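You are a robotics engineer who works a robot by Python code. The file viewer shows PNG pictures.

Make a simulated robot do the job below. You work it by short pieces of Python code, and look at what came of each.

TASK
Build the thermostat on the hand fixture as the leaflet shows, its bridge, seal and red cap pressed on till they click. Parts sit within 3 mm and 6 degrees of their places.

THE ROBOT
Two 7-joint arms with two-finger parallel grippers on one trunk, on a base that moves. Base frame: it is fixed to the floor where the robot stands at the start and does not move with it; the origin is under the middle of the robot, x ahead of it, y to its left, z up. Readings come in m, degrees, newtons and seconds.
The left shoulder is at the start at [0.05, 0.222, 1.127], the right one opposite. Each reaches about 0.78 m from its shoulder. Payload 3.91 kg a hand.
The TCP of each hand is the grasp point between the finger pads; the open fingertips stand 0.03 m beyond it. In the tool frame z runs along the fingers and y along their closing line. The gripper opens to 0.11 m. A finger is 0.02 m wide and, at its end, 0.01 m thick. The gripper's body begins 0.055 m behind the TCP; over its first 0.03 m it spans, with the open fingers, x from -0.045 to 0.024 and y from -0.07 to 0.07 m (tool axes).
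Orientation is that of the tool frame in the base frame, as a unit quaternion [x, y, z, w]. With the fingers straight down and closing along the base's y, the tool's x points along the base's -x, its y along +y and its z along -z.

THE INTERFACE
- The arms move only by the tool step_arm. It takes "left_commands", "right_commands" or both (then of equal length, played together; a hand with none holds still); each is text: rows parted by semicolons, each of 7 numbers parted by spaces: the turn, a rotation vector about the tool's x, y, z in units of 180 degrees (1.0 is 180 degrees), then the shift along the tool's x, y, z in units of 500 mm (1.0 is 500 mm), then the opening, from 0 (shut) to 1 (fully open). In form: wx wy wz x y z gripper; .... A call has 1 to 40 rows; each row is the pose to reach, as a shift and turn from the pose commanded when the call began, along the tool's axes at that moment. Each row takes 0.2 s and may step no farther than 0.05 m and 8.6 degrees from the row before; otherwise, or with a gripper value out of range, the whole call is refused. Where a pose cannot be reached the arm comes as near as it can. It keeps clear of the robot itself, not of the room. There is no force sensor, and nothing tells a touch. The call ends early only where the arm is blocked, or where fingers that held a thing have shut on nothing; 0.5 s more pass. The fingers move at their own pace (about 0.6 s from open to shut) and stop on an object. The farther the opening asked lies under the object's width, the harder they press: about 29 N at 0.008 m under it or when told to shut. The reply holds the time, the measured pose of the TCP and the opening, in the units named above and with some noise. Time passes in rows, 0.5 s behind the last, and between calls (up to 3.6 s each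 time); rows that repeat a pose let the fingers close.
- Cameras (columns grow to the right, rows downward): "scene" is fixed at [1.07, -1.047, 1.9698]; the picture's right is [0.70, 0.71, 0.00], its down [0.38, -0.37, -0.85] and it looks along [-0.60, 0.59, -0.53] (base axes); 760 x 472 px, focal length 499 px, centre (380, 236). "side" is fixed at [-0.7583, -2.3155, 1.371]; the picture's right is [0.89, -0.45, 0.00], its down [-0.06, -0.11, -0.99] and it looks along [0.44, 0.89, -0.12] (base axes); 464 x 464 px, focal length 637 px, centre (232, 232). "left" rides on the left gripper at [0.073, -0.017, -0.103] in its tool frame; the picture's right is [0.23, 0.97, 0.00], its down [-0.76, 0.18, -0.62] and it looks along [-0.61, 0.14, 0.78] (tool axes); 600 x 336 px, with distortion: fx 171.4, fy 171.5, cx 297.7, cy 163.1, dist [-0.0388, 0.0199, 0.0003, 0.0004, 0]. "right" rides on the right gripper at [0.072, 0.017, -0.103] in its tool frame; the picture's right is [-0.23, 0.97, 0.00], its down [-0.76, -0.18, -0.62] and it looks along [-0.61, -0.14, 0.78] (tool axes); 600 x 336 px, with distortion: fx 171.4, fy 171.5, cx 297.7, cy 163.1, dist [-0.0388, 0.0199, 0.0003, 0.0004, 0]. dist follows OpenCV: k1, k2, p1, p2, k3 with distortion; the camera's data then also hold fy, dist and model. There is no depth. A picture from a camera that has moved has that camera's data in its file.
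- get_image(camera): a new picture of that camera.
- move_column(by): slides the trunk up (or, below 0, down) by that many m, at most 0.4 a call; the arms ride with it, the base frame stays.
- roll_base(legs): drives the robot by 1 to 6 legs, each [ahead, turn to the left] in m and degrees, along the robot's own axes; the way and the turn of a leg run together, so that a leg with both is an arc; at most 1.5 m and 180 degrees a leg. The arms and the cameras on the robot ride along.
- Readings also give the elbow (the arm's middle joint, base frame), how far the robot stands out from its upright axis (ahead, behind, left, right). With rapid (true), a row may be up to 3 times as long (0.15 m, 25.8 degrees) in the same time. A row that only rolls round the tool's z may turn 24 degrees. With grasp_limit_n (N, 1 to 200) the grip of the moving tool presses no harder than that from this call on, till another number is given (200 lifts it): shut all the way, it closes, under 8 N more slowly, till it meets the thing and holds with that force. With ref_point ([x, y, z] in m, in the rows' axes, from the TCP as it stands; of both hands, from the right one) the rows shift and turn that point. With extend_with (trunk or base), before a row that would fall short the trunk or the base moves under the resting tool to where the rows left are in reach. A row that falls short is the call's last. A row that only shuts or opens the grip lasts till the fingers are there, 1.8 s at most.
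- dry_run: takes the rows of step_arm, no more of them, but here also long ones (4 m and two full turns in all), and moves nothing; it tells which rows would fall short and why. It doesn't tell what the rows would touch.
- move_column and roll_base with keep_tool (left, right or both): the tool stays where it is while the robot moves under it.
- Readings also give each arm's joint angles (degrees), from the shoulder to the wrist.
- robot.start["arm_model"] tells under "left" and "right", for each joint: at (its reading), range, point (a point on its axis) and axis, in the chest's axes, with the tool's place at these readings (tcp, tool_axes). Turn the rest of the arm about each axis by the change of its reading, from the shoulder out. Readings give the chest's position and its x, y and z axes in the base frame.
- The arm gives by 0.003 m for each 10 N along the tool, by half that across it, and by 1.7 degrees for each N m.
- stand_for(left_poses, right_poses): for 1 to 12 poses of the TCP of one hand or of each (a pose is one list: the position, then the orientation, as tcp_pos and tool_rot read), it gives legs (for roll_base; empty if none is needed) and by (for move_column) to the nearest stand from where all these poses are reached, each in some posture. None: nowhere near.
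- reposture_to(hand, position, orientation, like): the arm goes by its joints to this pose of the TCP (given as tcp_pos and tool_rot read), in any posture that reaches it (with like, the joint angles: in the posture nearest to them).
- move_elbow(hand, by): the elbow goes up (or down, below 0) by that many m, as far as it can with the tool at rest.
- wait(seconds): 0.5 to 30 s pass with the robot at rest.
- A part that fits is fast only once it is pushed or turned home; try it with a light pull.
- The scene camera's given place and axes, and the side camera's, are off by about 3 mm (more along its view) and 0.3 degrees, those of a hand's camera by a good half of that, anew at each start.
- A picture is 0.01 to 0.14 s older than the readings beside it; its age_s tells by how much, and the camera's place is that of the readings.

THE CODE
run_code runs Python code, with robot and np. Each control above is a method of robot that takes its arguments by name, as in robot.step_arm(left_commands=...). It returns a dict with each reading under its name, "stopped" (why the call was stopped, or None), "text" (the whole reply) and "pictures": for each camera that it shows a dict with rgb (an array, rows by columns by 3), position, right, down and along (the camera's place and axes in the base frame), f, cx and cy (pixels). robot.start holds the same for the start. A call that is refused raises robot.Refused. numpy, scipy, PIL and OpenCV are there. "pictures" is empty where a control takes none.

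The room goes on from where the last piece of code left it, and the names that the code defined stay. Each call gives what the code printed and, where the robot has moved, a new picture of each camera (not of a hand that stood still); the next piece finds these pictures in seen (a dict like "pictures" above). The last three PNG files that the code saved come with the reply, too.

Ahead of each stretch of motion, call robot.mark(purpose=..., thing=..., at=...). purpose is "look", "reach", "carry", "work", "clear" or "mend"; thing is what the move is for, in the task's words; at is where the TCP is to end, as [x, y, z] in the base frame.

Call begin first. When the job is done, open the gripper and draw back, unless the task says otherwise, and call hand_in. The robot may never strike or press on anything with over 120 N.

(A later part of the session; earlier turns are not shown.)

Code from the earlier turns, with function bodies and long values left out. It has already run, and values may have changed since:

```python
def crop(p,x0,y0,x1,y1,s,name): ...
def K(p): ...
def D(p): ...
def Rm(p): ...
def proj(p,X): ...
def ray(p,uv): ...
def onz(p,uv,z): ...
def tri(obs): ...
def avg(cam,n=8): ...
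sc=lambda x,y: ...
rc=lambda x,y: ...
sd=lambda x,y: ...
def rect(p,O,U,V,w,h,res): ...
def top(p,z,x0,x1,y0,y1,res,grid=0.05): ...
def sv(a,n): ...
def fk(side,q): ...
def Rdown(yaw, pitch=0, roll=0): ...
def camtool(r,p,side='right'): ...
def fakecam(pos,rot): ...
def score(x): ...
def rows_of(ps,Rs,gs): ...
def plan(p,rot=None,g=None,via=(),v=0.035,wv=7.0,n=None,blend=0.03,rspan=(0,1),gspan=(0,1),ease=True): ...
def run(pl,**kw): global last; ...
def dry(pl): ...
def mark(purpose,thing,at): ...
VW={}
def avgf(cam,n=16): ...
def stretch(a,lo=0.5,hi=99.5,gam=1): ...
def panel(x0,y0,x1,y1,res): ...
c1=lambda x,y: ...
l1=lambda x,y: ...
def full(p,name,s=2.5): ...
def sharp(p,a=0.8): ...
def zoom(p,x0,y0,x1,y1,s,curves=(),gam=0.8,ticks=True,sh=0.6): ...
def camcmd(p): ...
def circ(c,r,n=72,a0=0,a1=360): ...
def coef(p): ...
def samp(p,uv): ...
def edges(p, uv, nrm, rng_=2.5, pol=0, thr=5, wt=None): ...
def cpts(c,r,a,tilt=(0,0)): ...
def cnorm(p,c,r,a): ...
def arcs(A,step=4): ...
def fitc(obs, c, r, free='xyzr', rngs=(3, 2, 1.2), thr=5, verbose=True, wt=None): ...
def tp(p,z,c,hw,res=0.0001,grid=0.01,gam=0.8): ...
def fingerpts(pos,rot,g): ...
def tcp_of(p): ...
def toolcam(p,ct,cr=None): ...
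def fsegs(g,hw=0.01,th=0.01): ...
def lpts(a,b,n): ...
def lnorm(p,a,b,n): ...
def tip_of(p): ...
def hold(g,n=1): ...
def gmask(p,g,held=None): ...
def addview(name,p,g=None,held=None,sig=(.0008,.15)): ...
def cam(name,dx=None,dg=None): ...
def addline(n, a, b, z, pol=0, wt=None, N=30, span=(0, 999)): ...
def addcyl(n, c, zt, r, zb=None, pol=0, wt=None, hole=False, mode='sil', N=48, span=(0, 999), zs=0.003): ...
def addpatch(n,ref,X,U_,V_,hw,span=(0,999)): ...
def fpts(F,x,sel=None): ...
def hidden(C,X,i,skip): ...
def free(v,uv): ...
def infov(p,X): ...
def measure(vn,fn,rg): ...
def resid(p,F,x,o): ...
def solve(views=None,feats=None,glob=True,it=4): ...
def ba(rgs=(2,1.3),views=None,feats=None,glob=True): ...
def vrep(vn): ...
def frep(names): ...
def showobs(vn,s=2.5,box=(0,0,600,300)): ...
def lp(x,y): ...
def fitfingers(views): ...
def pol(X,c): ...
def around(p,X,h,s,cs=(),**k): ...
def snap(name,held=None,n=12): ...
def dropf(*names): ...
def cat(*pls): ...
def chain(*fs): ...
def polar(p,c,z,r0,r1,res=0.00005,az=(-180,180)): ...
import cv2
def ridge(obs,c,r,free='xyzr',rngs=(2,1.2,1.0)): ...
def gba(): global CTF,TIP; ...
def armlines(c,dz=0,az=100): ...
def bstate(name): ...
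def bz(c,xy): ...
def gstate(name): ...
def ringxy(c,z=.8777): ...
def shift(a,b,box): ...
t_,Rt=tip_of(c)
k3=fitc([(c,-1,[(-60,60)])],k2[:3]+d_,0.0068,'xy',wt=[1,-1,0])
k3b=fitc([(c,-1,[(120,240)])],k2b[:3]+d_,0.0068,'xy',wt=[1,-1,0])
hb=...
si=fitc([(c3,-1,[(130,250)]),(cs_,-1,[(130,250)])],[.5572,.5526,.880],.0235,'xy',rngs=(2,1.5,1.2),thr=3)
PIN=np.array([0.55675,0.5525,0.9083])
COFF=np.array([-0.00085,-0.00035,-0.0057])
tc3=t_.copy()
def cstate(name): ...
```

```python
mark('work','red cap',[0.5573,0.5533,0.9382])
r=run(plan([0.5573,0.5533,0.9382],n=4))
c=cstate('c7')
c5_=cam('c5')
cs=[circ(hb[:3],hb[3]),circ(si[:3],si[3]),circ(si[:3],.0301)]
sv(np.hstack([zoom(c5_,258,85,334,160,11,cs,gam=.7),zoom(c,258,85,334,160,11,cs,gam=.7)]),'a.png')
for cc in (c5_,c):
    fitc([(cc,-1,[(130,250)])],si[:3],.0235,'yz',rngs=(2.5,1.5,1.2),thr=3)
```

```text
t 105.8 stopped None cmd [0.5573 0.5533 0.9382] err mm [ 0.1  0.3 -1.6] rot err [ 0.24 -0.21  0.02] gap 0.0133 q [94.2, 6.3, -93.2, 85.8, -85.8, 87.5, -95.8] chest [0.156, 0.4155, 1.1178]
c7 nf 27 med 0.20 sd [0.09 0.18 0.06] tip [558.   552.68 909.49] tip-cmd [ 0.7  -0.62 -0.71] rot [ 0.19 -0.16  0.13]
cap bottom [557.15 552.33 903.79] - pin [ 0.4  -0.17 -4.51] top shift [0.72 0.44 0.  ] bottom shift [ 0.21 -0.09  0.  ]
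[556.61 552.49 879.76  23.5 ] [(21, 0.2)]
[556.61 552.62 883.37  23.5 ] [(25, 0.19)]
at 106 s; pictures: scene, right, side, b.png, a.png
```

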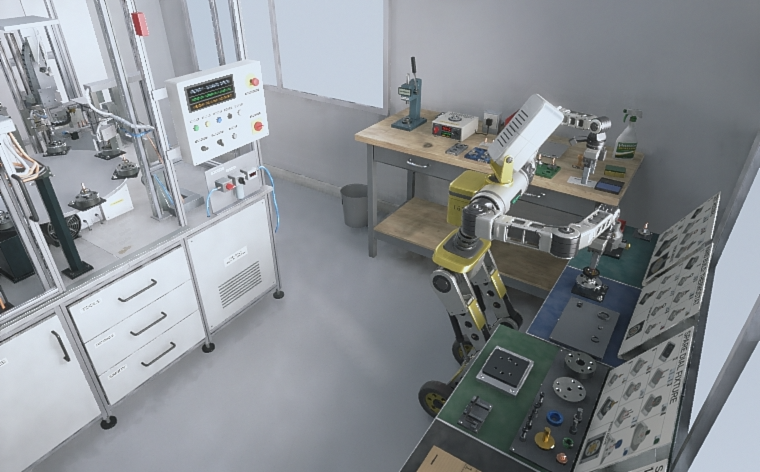

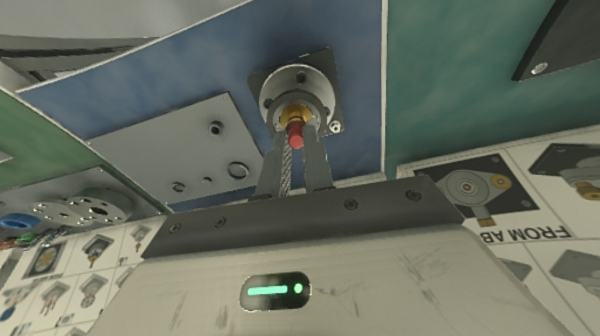

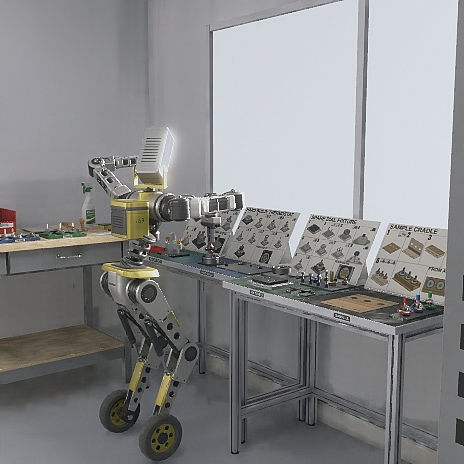

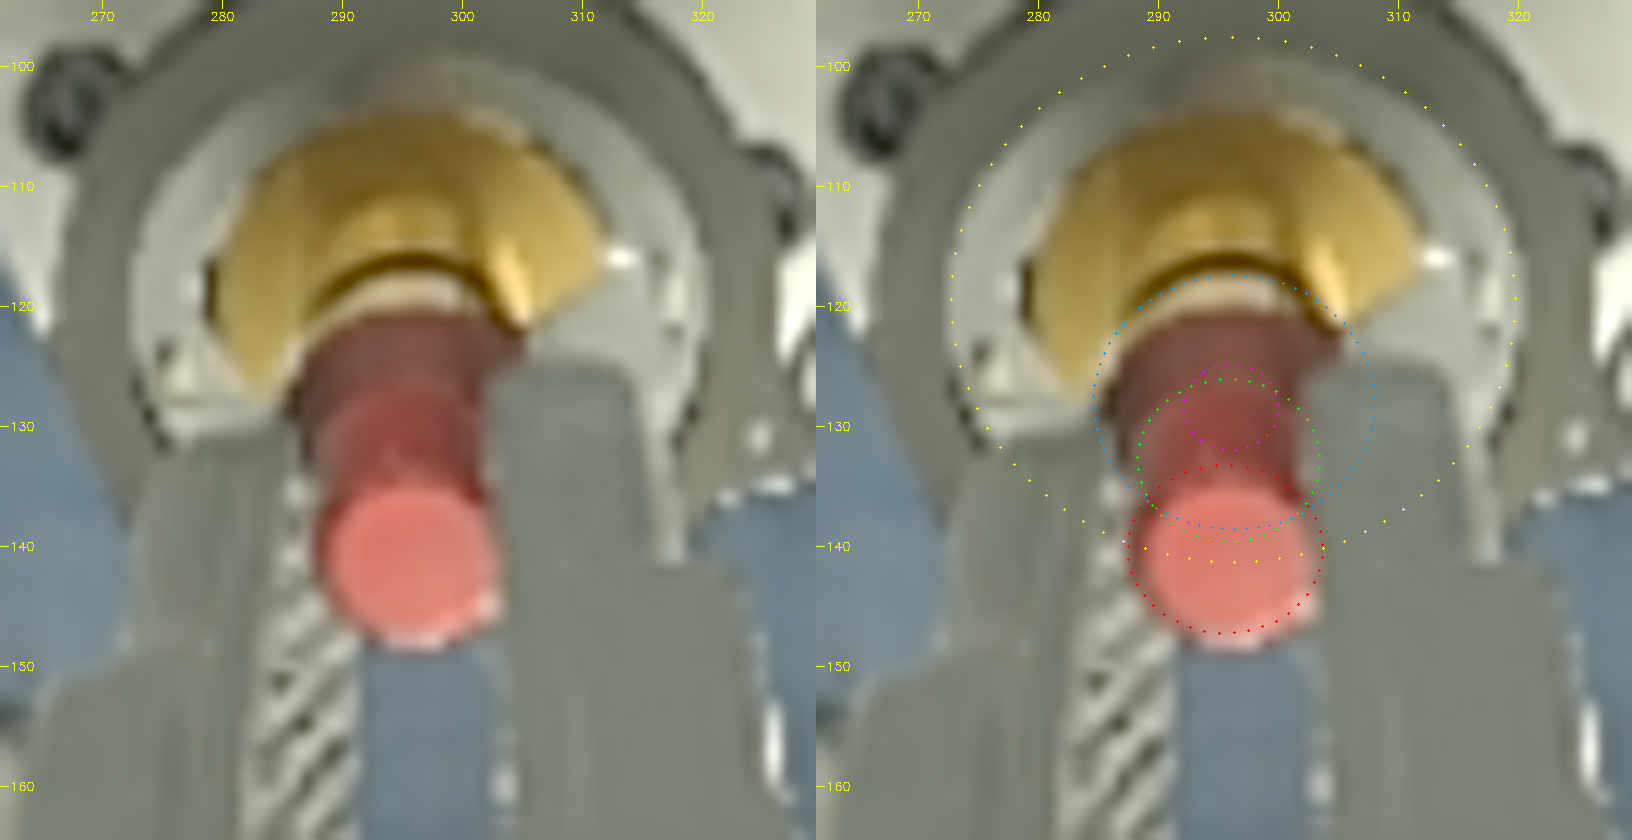

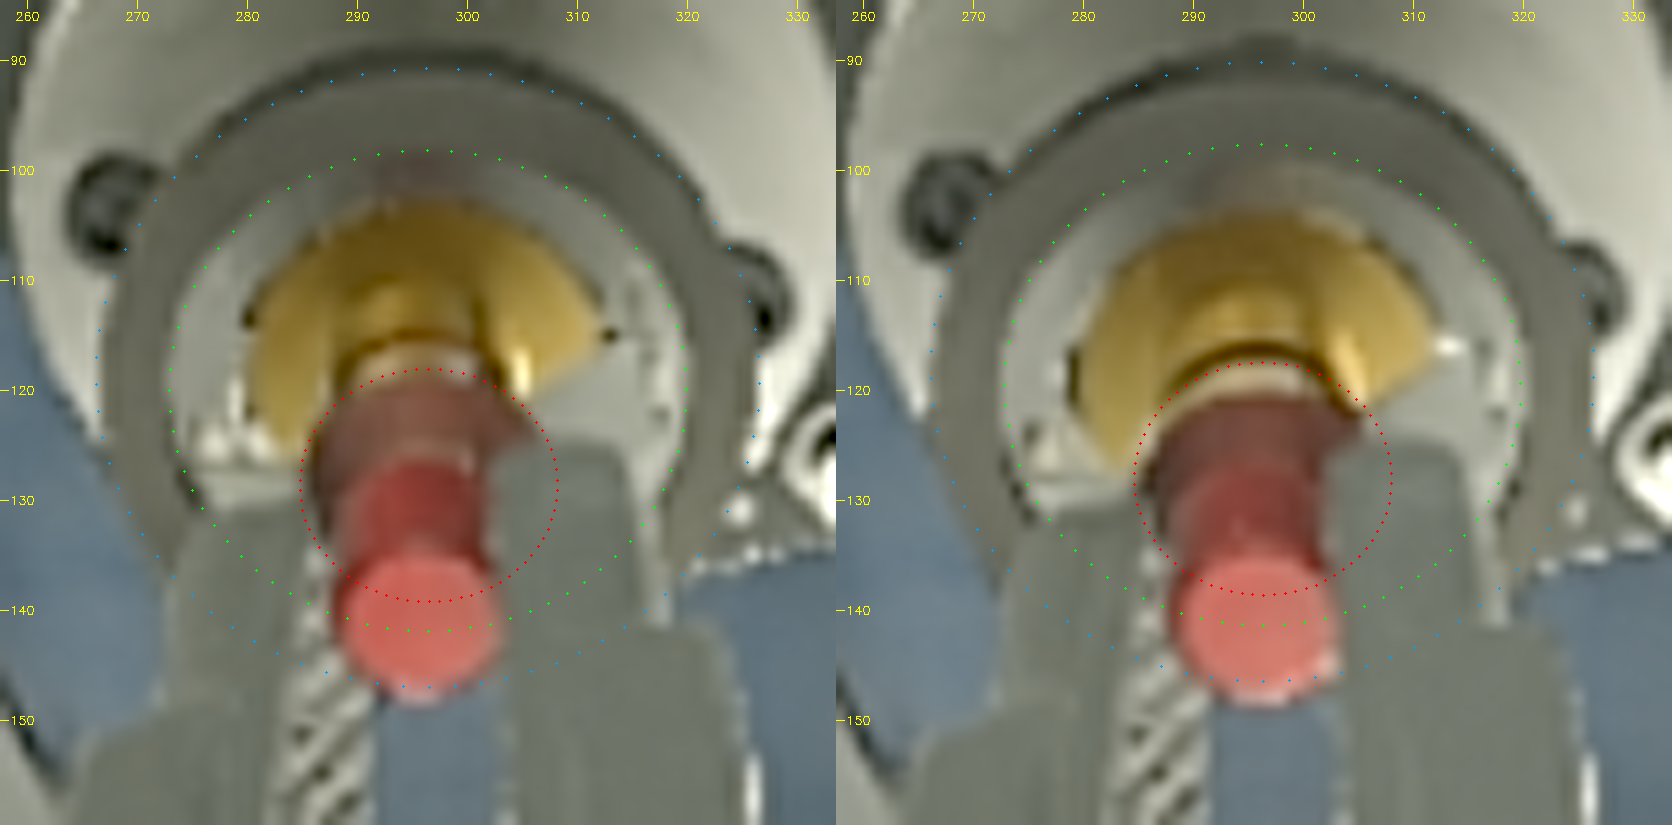

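```python
for n in ('c4','c5','c6','c7'):
    cc=cam(n); print(n,(tip_of(cc)[0]*1000).round(2))
    fitc([(cc,-1,[(100,160),(220,285)])],si[:3]+[0,0,0.003*(n=='c7')],.0235,'xyz',rngs=(2,1.5,1.2),thr=3)
for box in ((278,98,314,120),(304,108,322,124),(270,112,286,130)):
    print(box,'c5->c7',shift('c5','c7',box),'c6->c7',shift('c6','c7',box),'c6->c5',shift('c6','c5',box))
L7=avgf('left',16); S7=avgf('scene',16); D7=avgf('side',16)
sv(around(L7,[0.5572,0.5527,0.88],30,14),'a.png')
```

```text
c4 [557.25 553.14 916.41]
[556.2  552.8  880.61  23.5 ] [(29, 0.17)]
c5 [557.64 552.6  908.96]
[556.21 552.73 880.52  23.5 ] [(31, 0.16)]
c6 [557.79 553.34 904.94]
[556.88 553.14 879.06  23.5 ] [(31, 0.17)]
c7 [558.   552.68 909.49]
[556.29 552.84 883.9   23.5 ] [(32, 0.18)]
(278, 98, 314, 120) c5->c7 (array([-0.26,  0.99], dtype=float32), 0.924) c6->c7 (array([-0.02, -0.08], dtype=float32), 0.921) c6->c5 (array([ 0.13, -1.39], dtype=float32), 0.938)
(304, 108, 322, 124) c5->c7 (array([ 0.02, -0.24], dtype=float32), 0.924) c6->c7 (array([ 0.36, -0.58], dtype=float32), 0.945) c6->c5 (array([ 0.35, -0.61], dtype=float32), 0.949)
(270, 112, 286, 130) c5->c7 (array([-0.66,  1.31], dtype=float32), 0.886) c6->c7 (array([ 0.9 , -1.11], dtype=float32), 0.91) c6->c5 (array([ 1.23, -2.79], dtype=float32), 0.878)
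at 106 s; pictures: a.png
```

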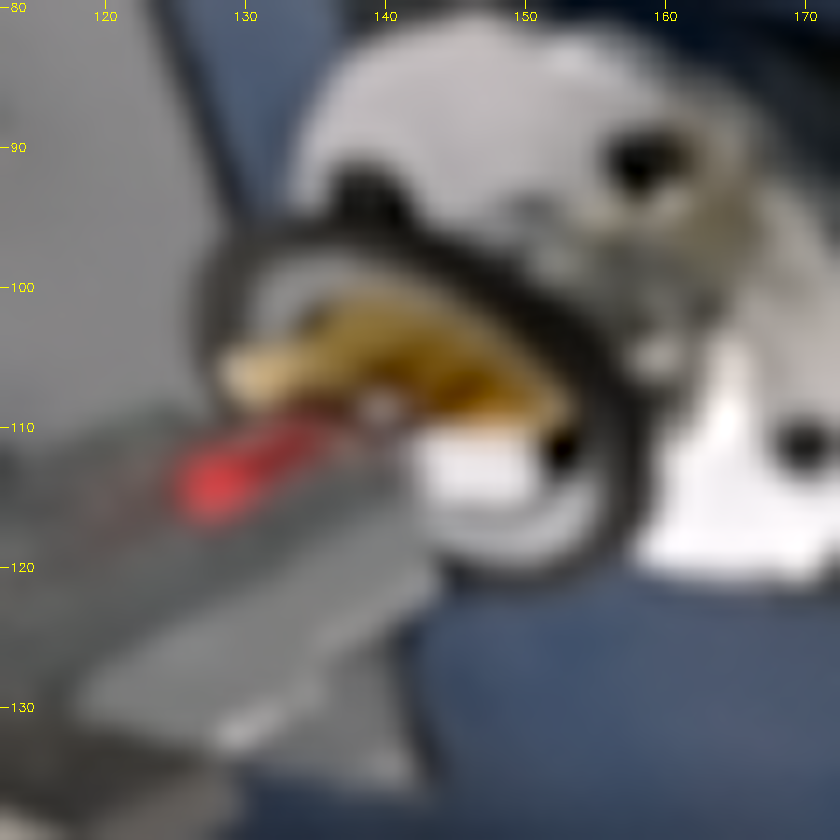

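```python
mark('clear','red cap',[0.5573,0.5400,0.965])
pl=chain(lambda:plan([0.5572,0.5533,0.9322],n=2),lambda:hold(0.040),lambda:plan([0.5573,0.5400,0.965],g=0.07,via=[[0.5572,0.5533,0.957]],n=4,blend=0.008))
r=run(pl)
c=snap('fin')
fitc([(c,-1,[(100,160),(220,285)])],si[:3],.0235,'xyz',rngs=(2,1.5,1.2),thr=3)
kf=fitc([(c,-1,[(-80,80)])],[PIN[0],PIN[1],0.9118],0.0068,'xy',wt=[1,-1,0])
cs=[circ([PIN[0],PIN[1],0.9118],0.0068,40),circ([PIN[0],PIN[1],0.8993],0.0068,40),circ(hb[:3],hb[3]),circ(si[:3],si[3]),circ(si[:3],.0301)]
sv(np.hstack([around(c,[0.5567,0.5526,0.885],42,10),around(c,[0.5567,0.5526,0.885],42,10,cs)]),'a.png')
L8=avgf('left',16)
sv(np.hstack([around(L7,[0.5572,0.5527,0.88],36,11),around(L8,[0.5572,0.5527,0.88],36,11)]),'b.png')
```

```text
t 107.8 stopped None cmd [0.5573 0.54   0.965 ] err mm [-1.4 -0.1  0.8] rot err [ 0.24 -0.21  0.02] gap 0.0699 q [96.7, 9.0, -91.0, 88.6, -83.5, 90.0, -95.5] chest [0.1559, 0.4156, 1.1178]
fin nf 25 med 0.10 sd [0.1  0.22 0.06] tip [557.6  539.39 937.73] tip-cmd [ 0.3  -0.61  0.73] rot [ 0.29 -0.22  0.08]
[556.08 552.74 881.1   23.5 ] [(26, 0.13)]
[557.43 551.97 911.8    6.8 ] [(40, 0.1)]
at 108 s; pictures: scene, right, side, a.png, b.png
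```

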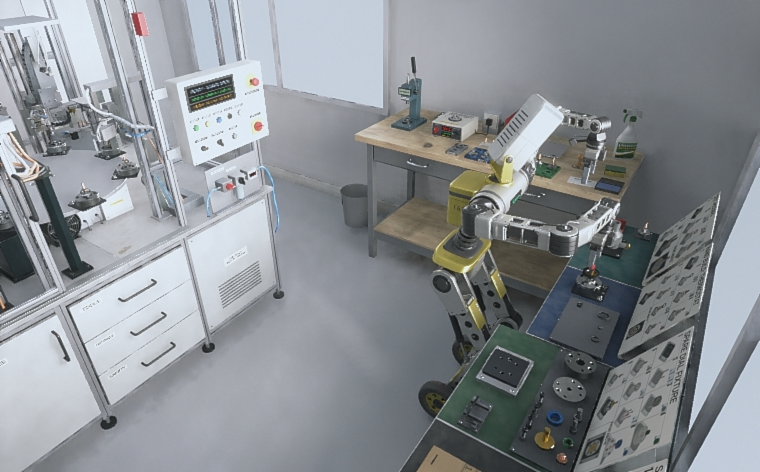

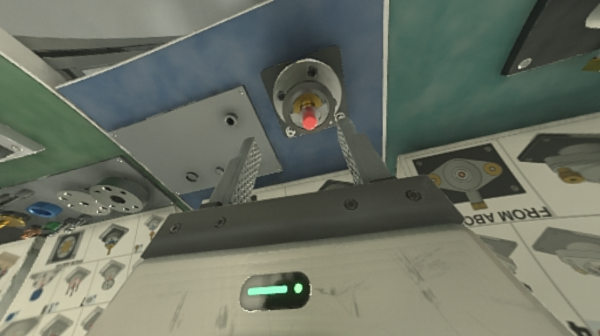

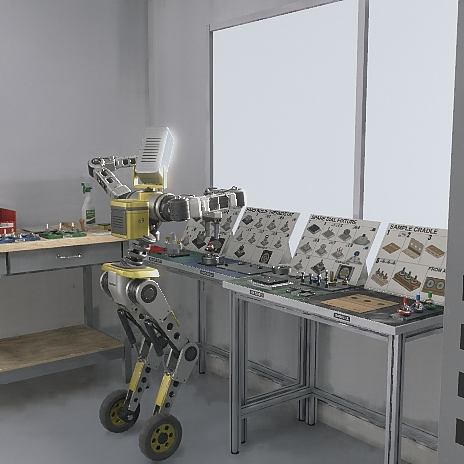

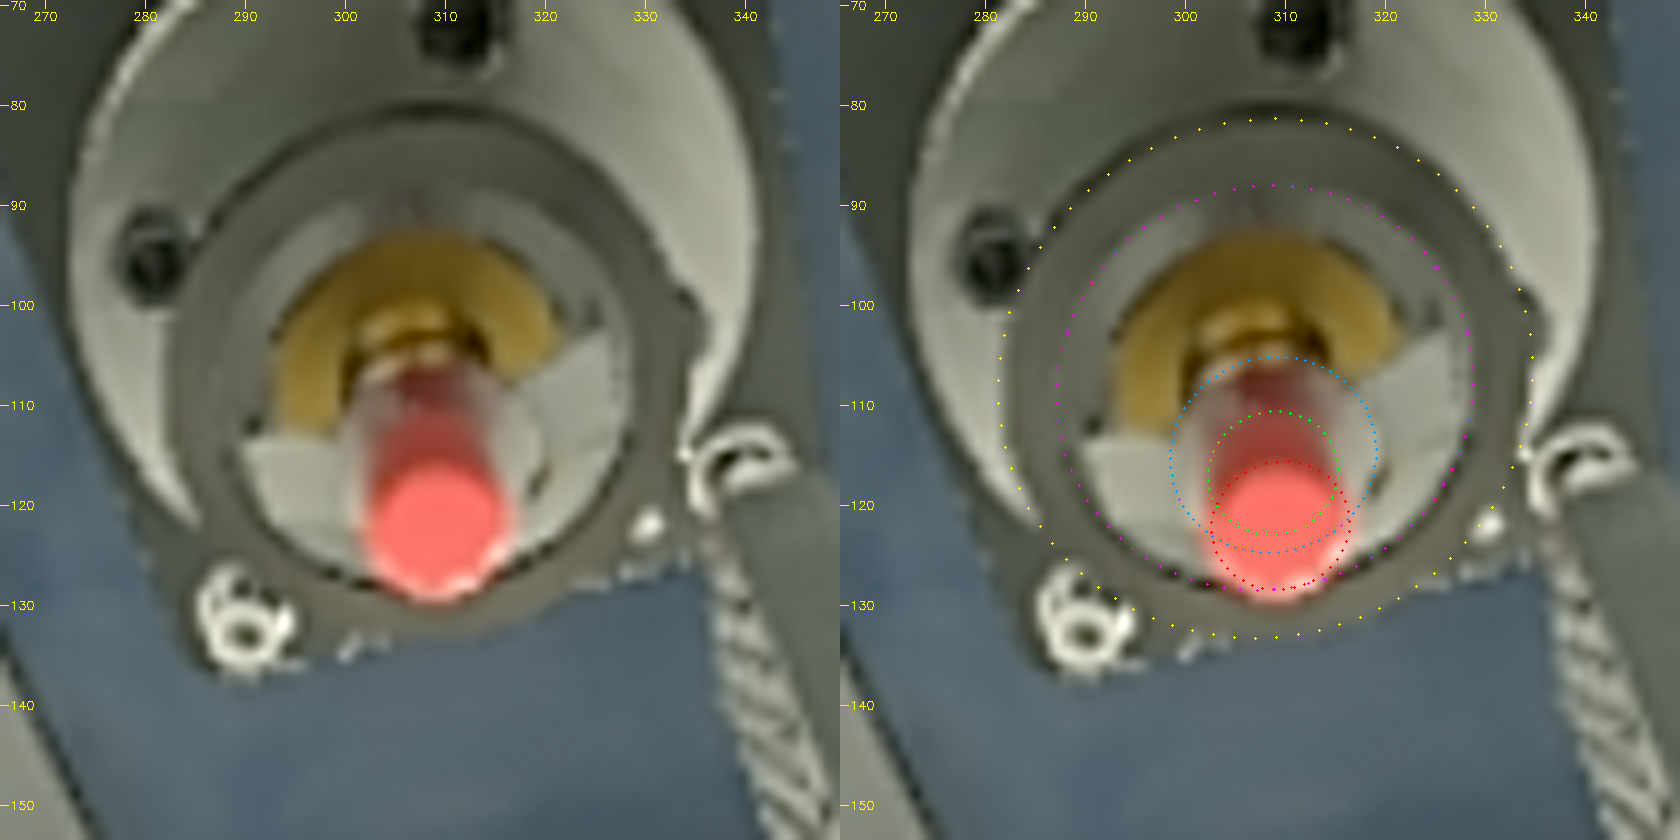

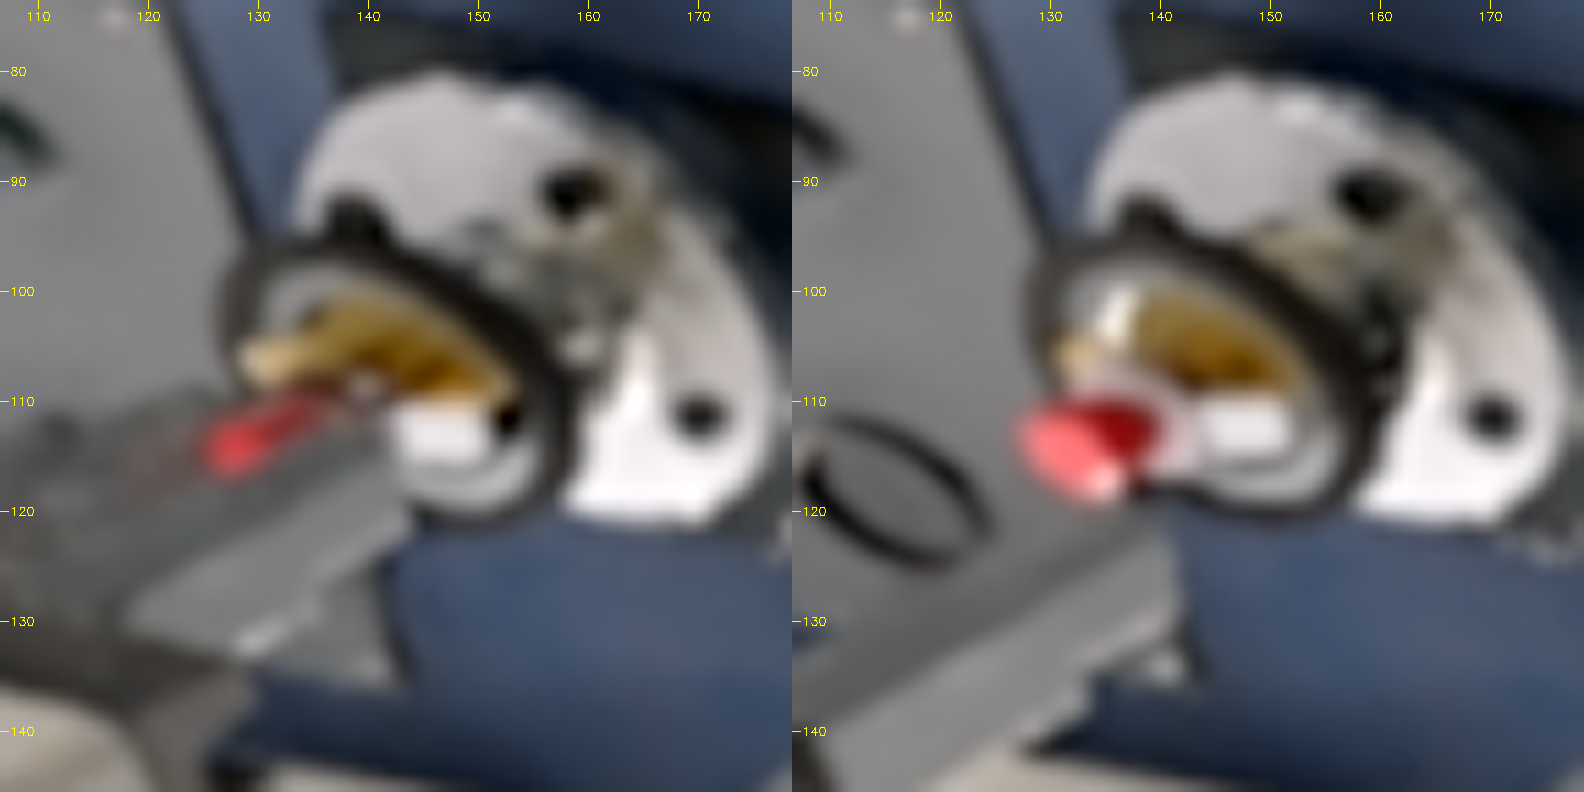

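```python
def topdown(cc,z,half=0.05,px=700,yaw=12.0):
    u=np.linspace(-half,half,px); U,V=np.meshgrid(u,u); a=np.radians(yaw)
    fw=np.array([np.cos(a),np.sin(a)]); rt=np.array([np.sin(a),-np.cos(a)])
    XY=np.array([0.5567,0.5527])+U[...,None]*rt-V[...,None]*fw
    uv=proj(cc,np.c_[XY.reshape(-1,2),np.full(px*px,z)]).astype(np.float32).reshape(px,px,2)
    im=cv2.remap(cc['f32'].astype(np.float32),uv[...,0],uv[...,1],cv2.INTER_CUBIC); im=(255*(np.clip(im,0,255)/255)**.75).astype(np.uint8)
    for d in (-0.0055,0.0055):
        y=int(px/2+d/half*px/2); im[y,::6]=(0,255,0)
    return im
sv(np.hstack([topdown(cam('b14'),0.879),topdown(cam('fin'),0.879)]),'a.png')
lf=VW['leaf']; print(lf['rgb'].shape)
sv(zoom(lf,0,0,lf['rgb'].shape[1],lf['rgb'].shape[0],3),'b.png')
```

```text
(336, 600, 3)
at 108 s; pictures: a.png, b.png
```

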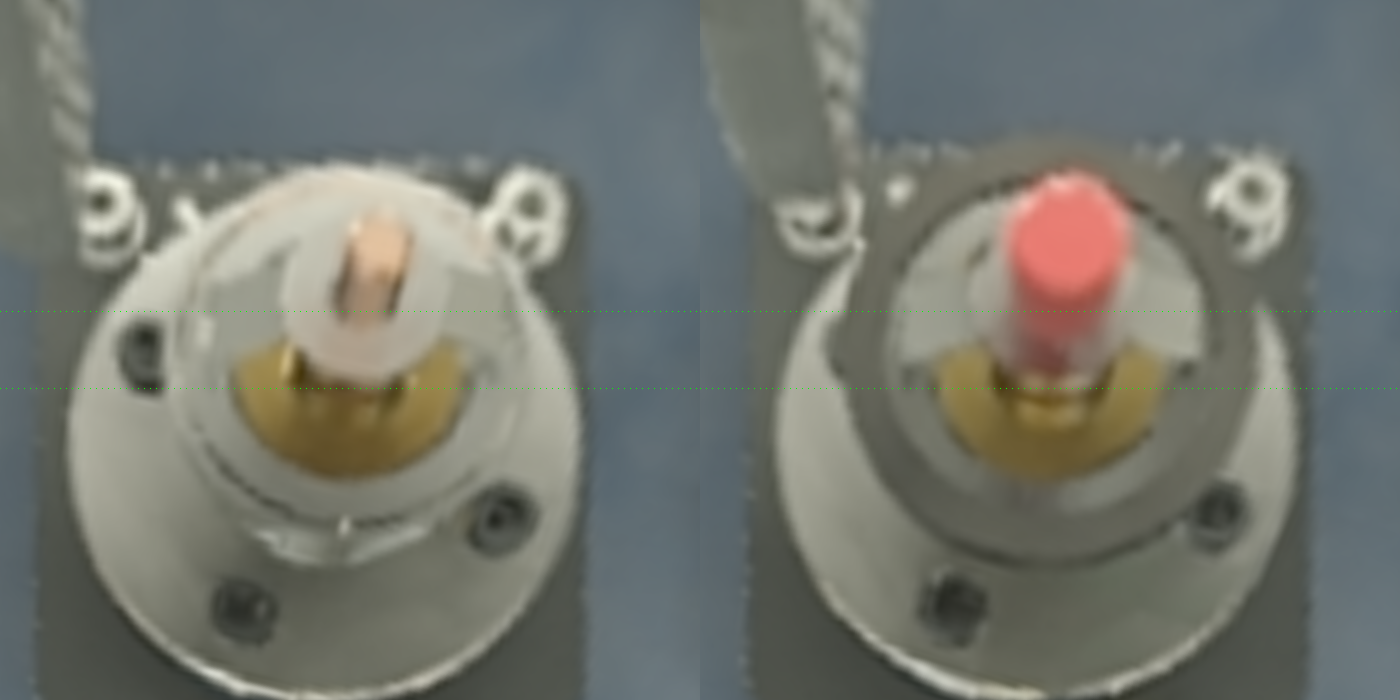

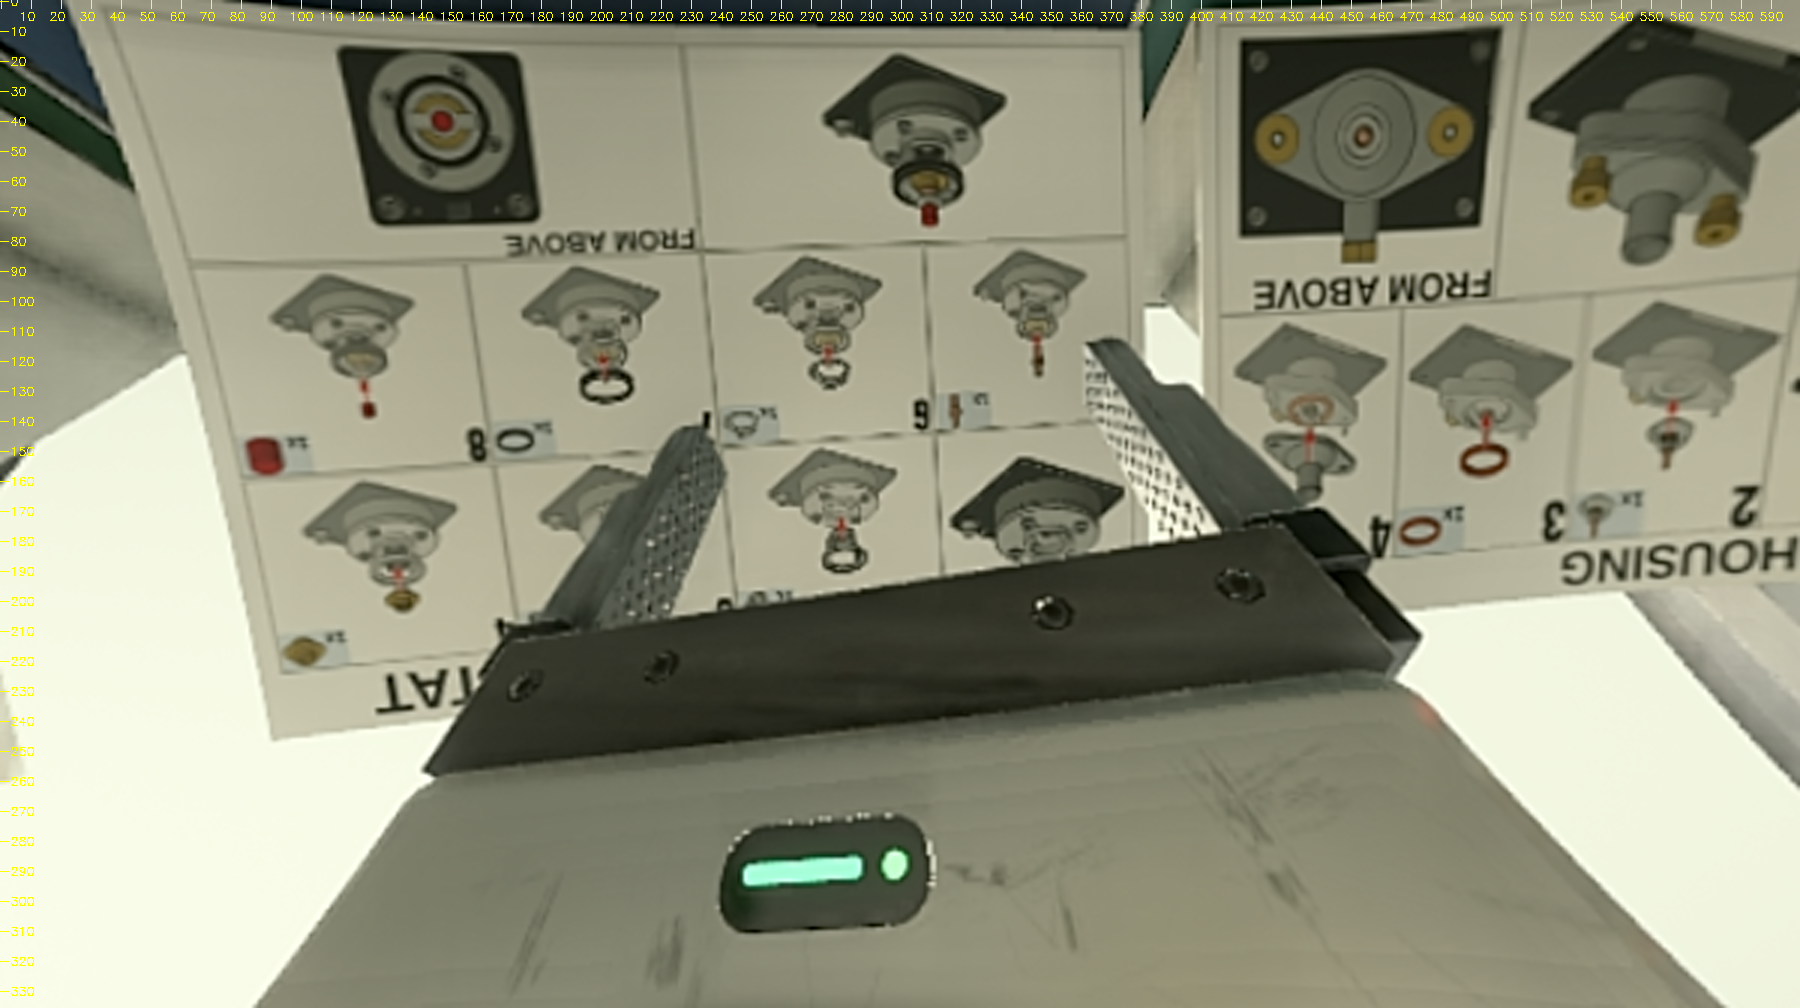

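```python
tg=[0.520,0.460,1.050]
pl=plan(tg,g=0.11)
d=robot.dry_run(right_commands=rows_of(*pl)); print(d['text'][:400])
mark('clear','thermostat',tg)
r=run(pl)
c=snap('end')
cs=[circ([PIN[0],PIN[1],0.9118],0.0068,30),circ(si[:3],.0301)]
sv(np.hstack([around(c,[0.5567,0.5526,0.875],40,10),around(c,[0.5567,0.5526,0.875],40,10,cs)]),'a.png')
```

```text
every row is in reach
t 109.1 stopped None cmd [0.52 0.46 1.05] err mm [-1.7  0.5  0.6] rot err [ 0.13 -0.22  0.02] gap 0.11 q [104.9, 22.9, -82.6, 106.4, -73.0, 98.4, -89.6] chest [0.1558, 0.4154, 1.1178]
end nf 22 med 0.20 sd [0.17 0.43 0.12] tip [ 519.9   459.01 1023.48] tip-cmd [-0.1  -0.99  1.48] rot [ 0.19 -0.18  0.12]
at 109 s; pictures: scene, right, side, a.png
```

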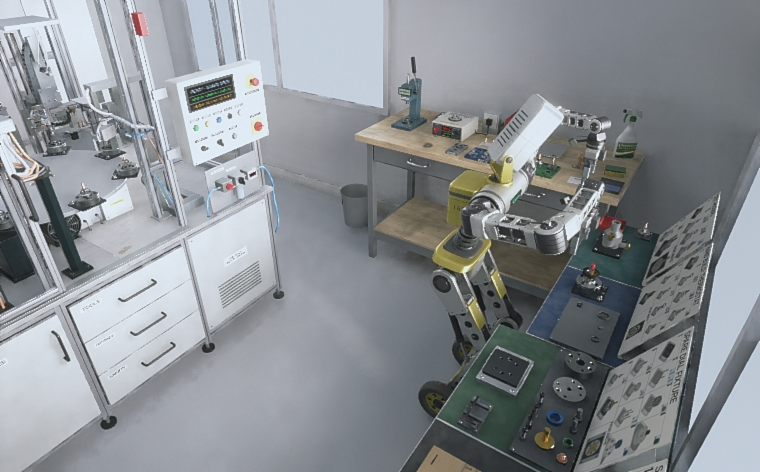

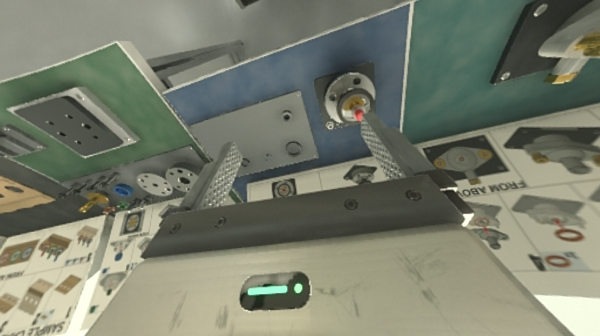

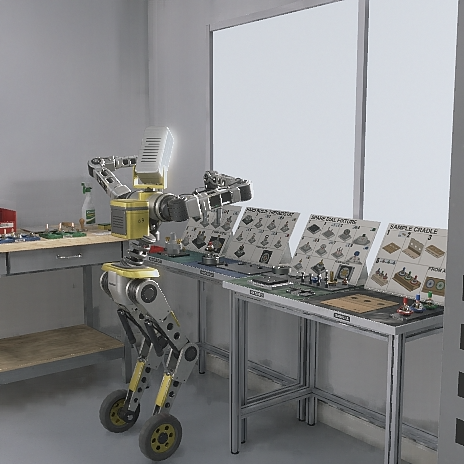

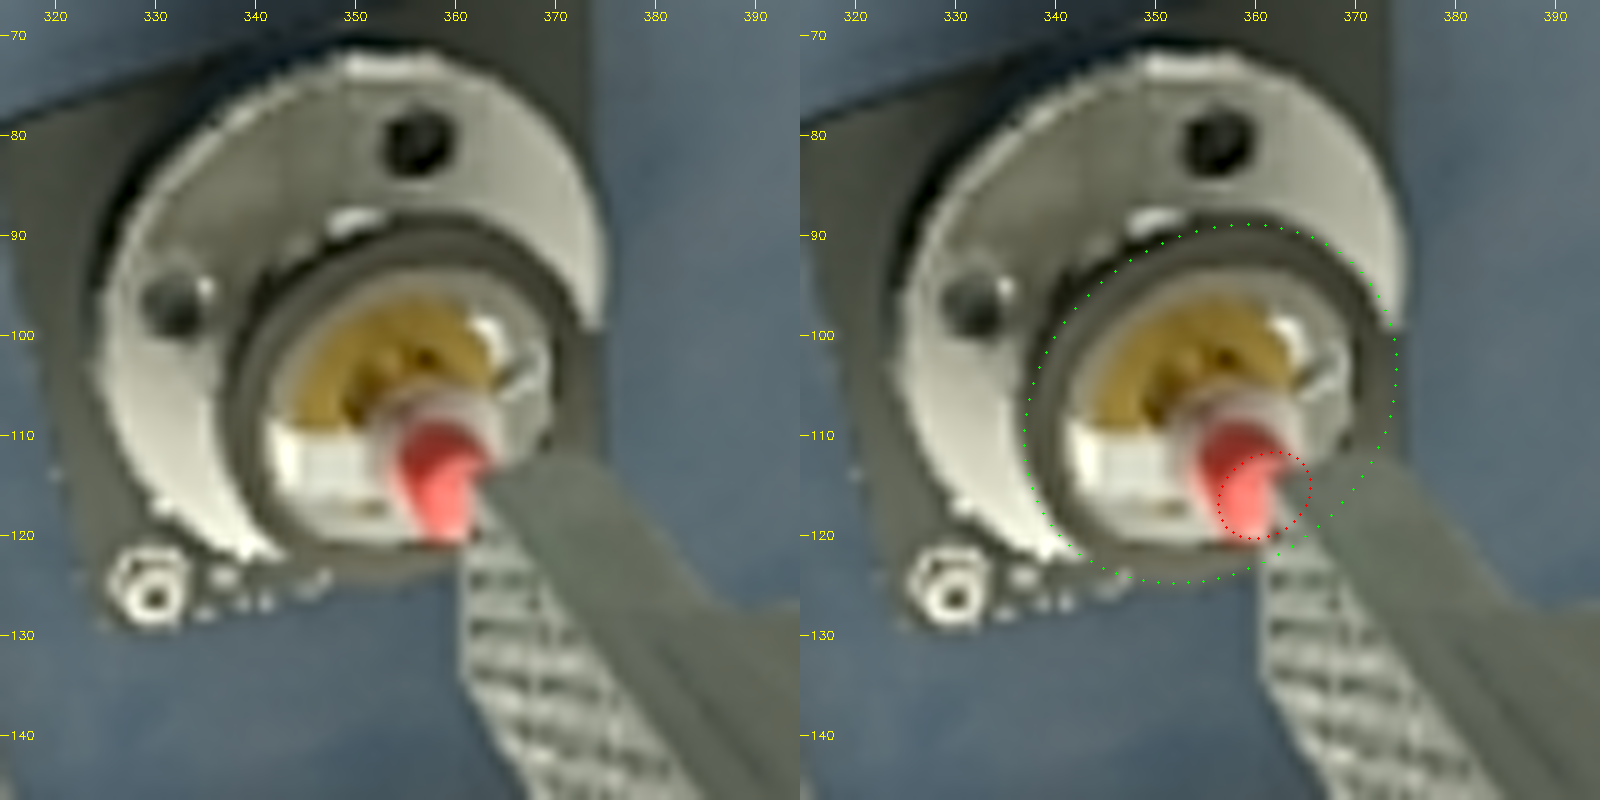

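Request:
hand_in()

```text
Handed in.
```

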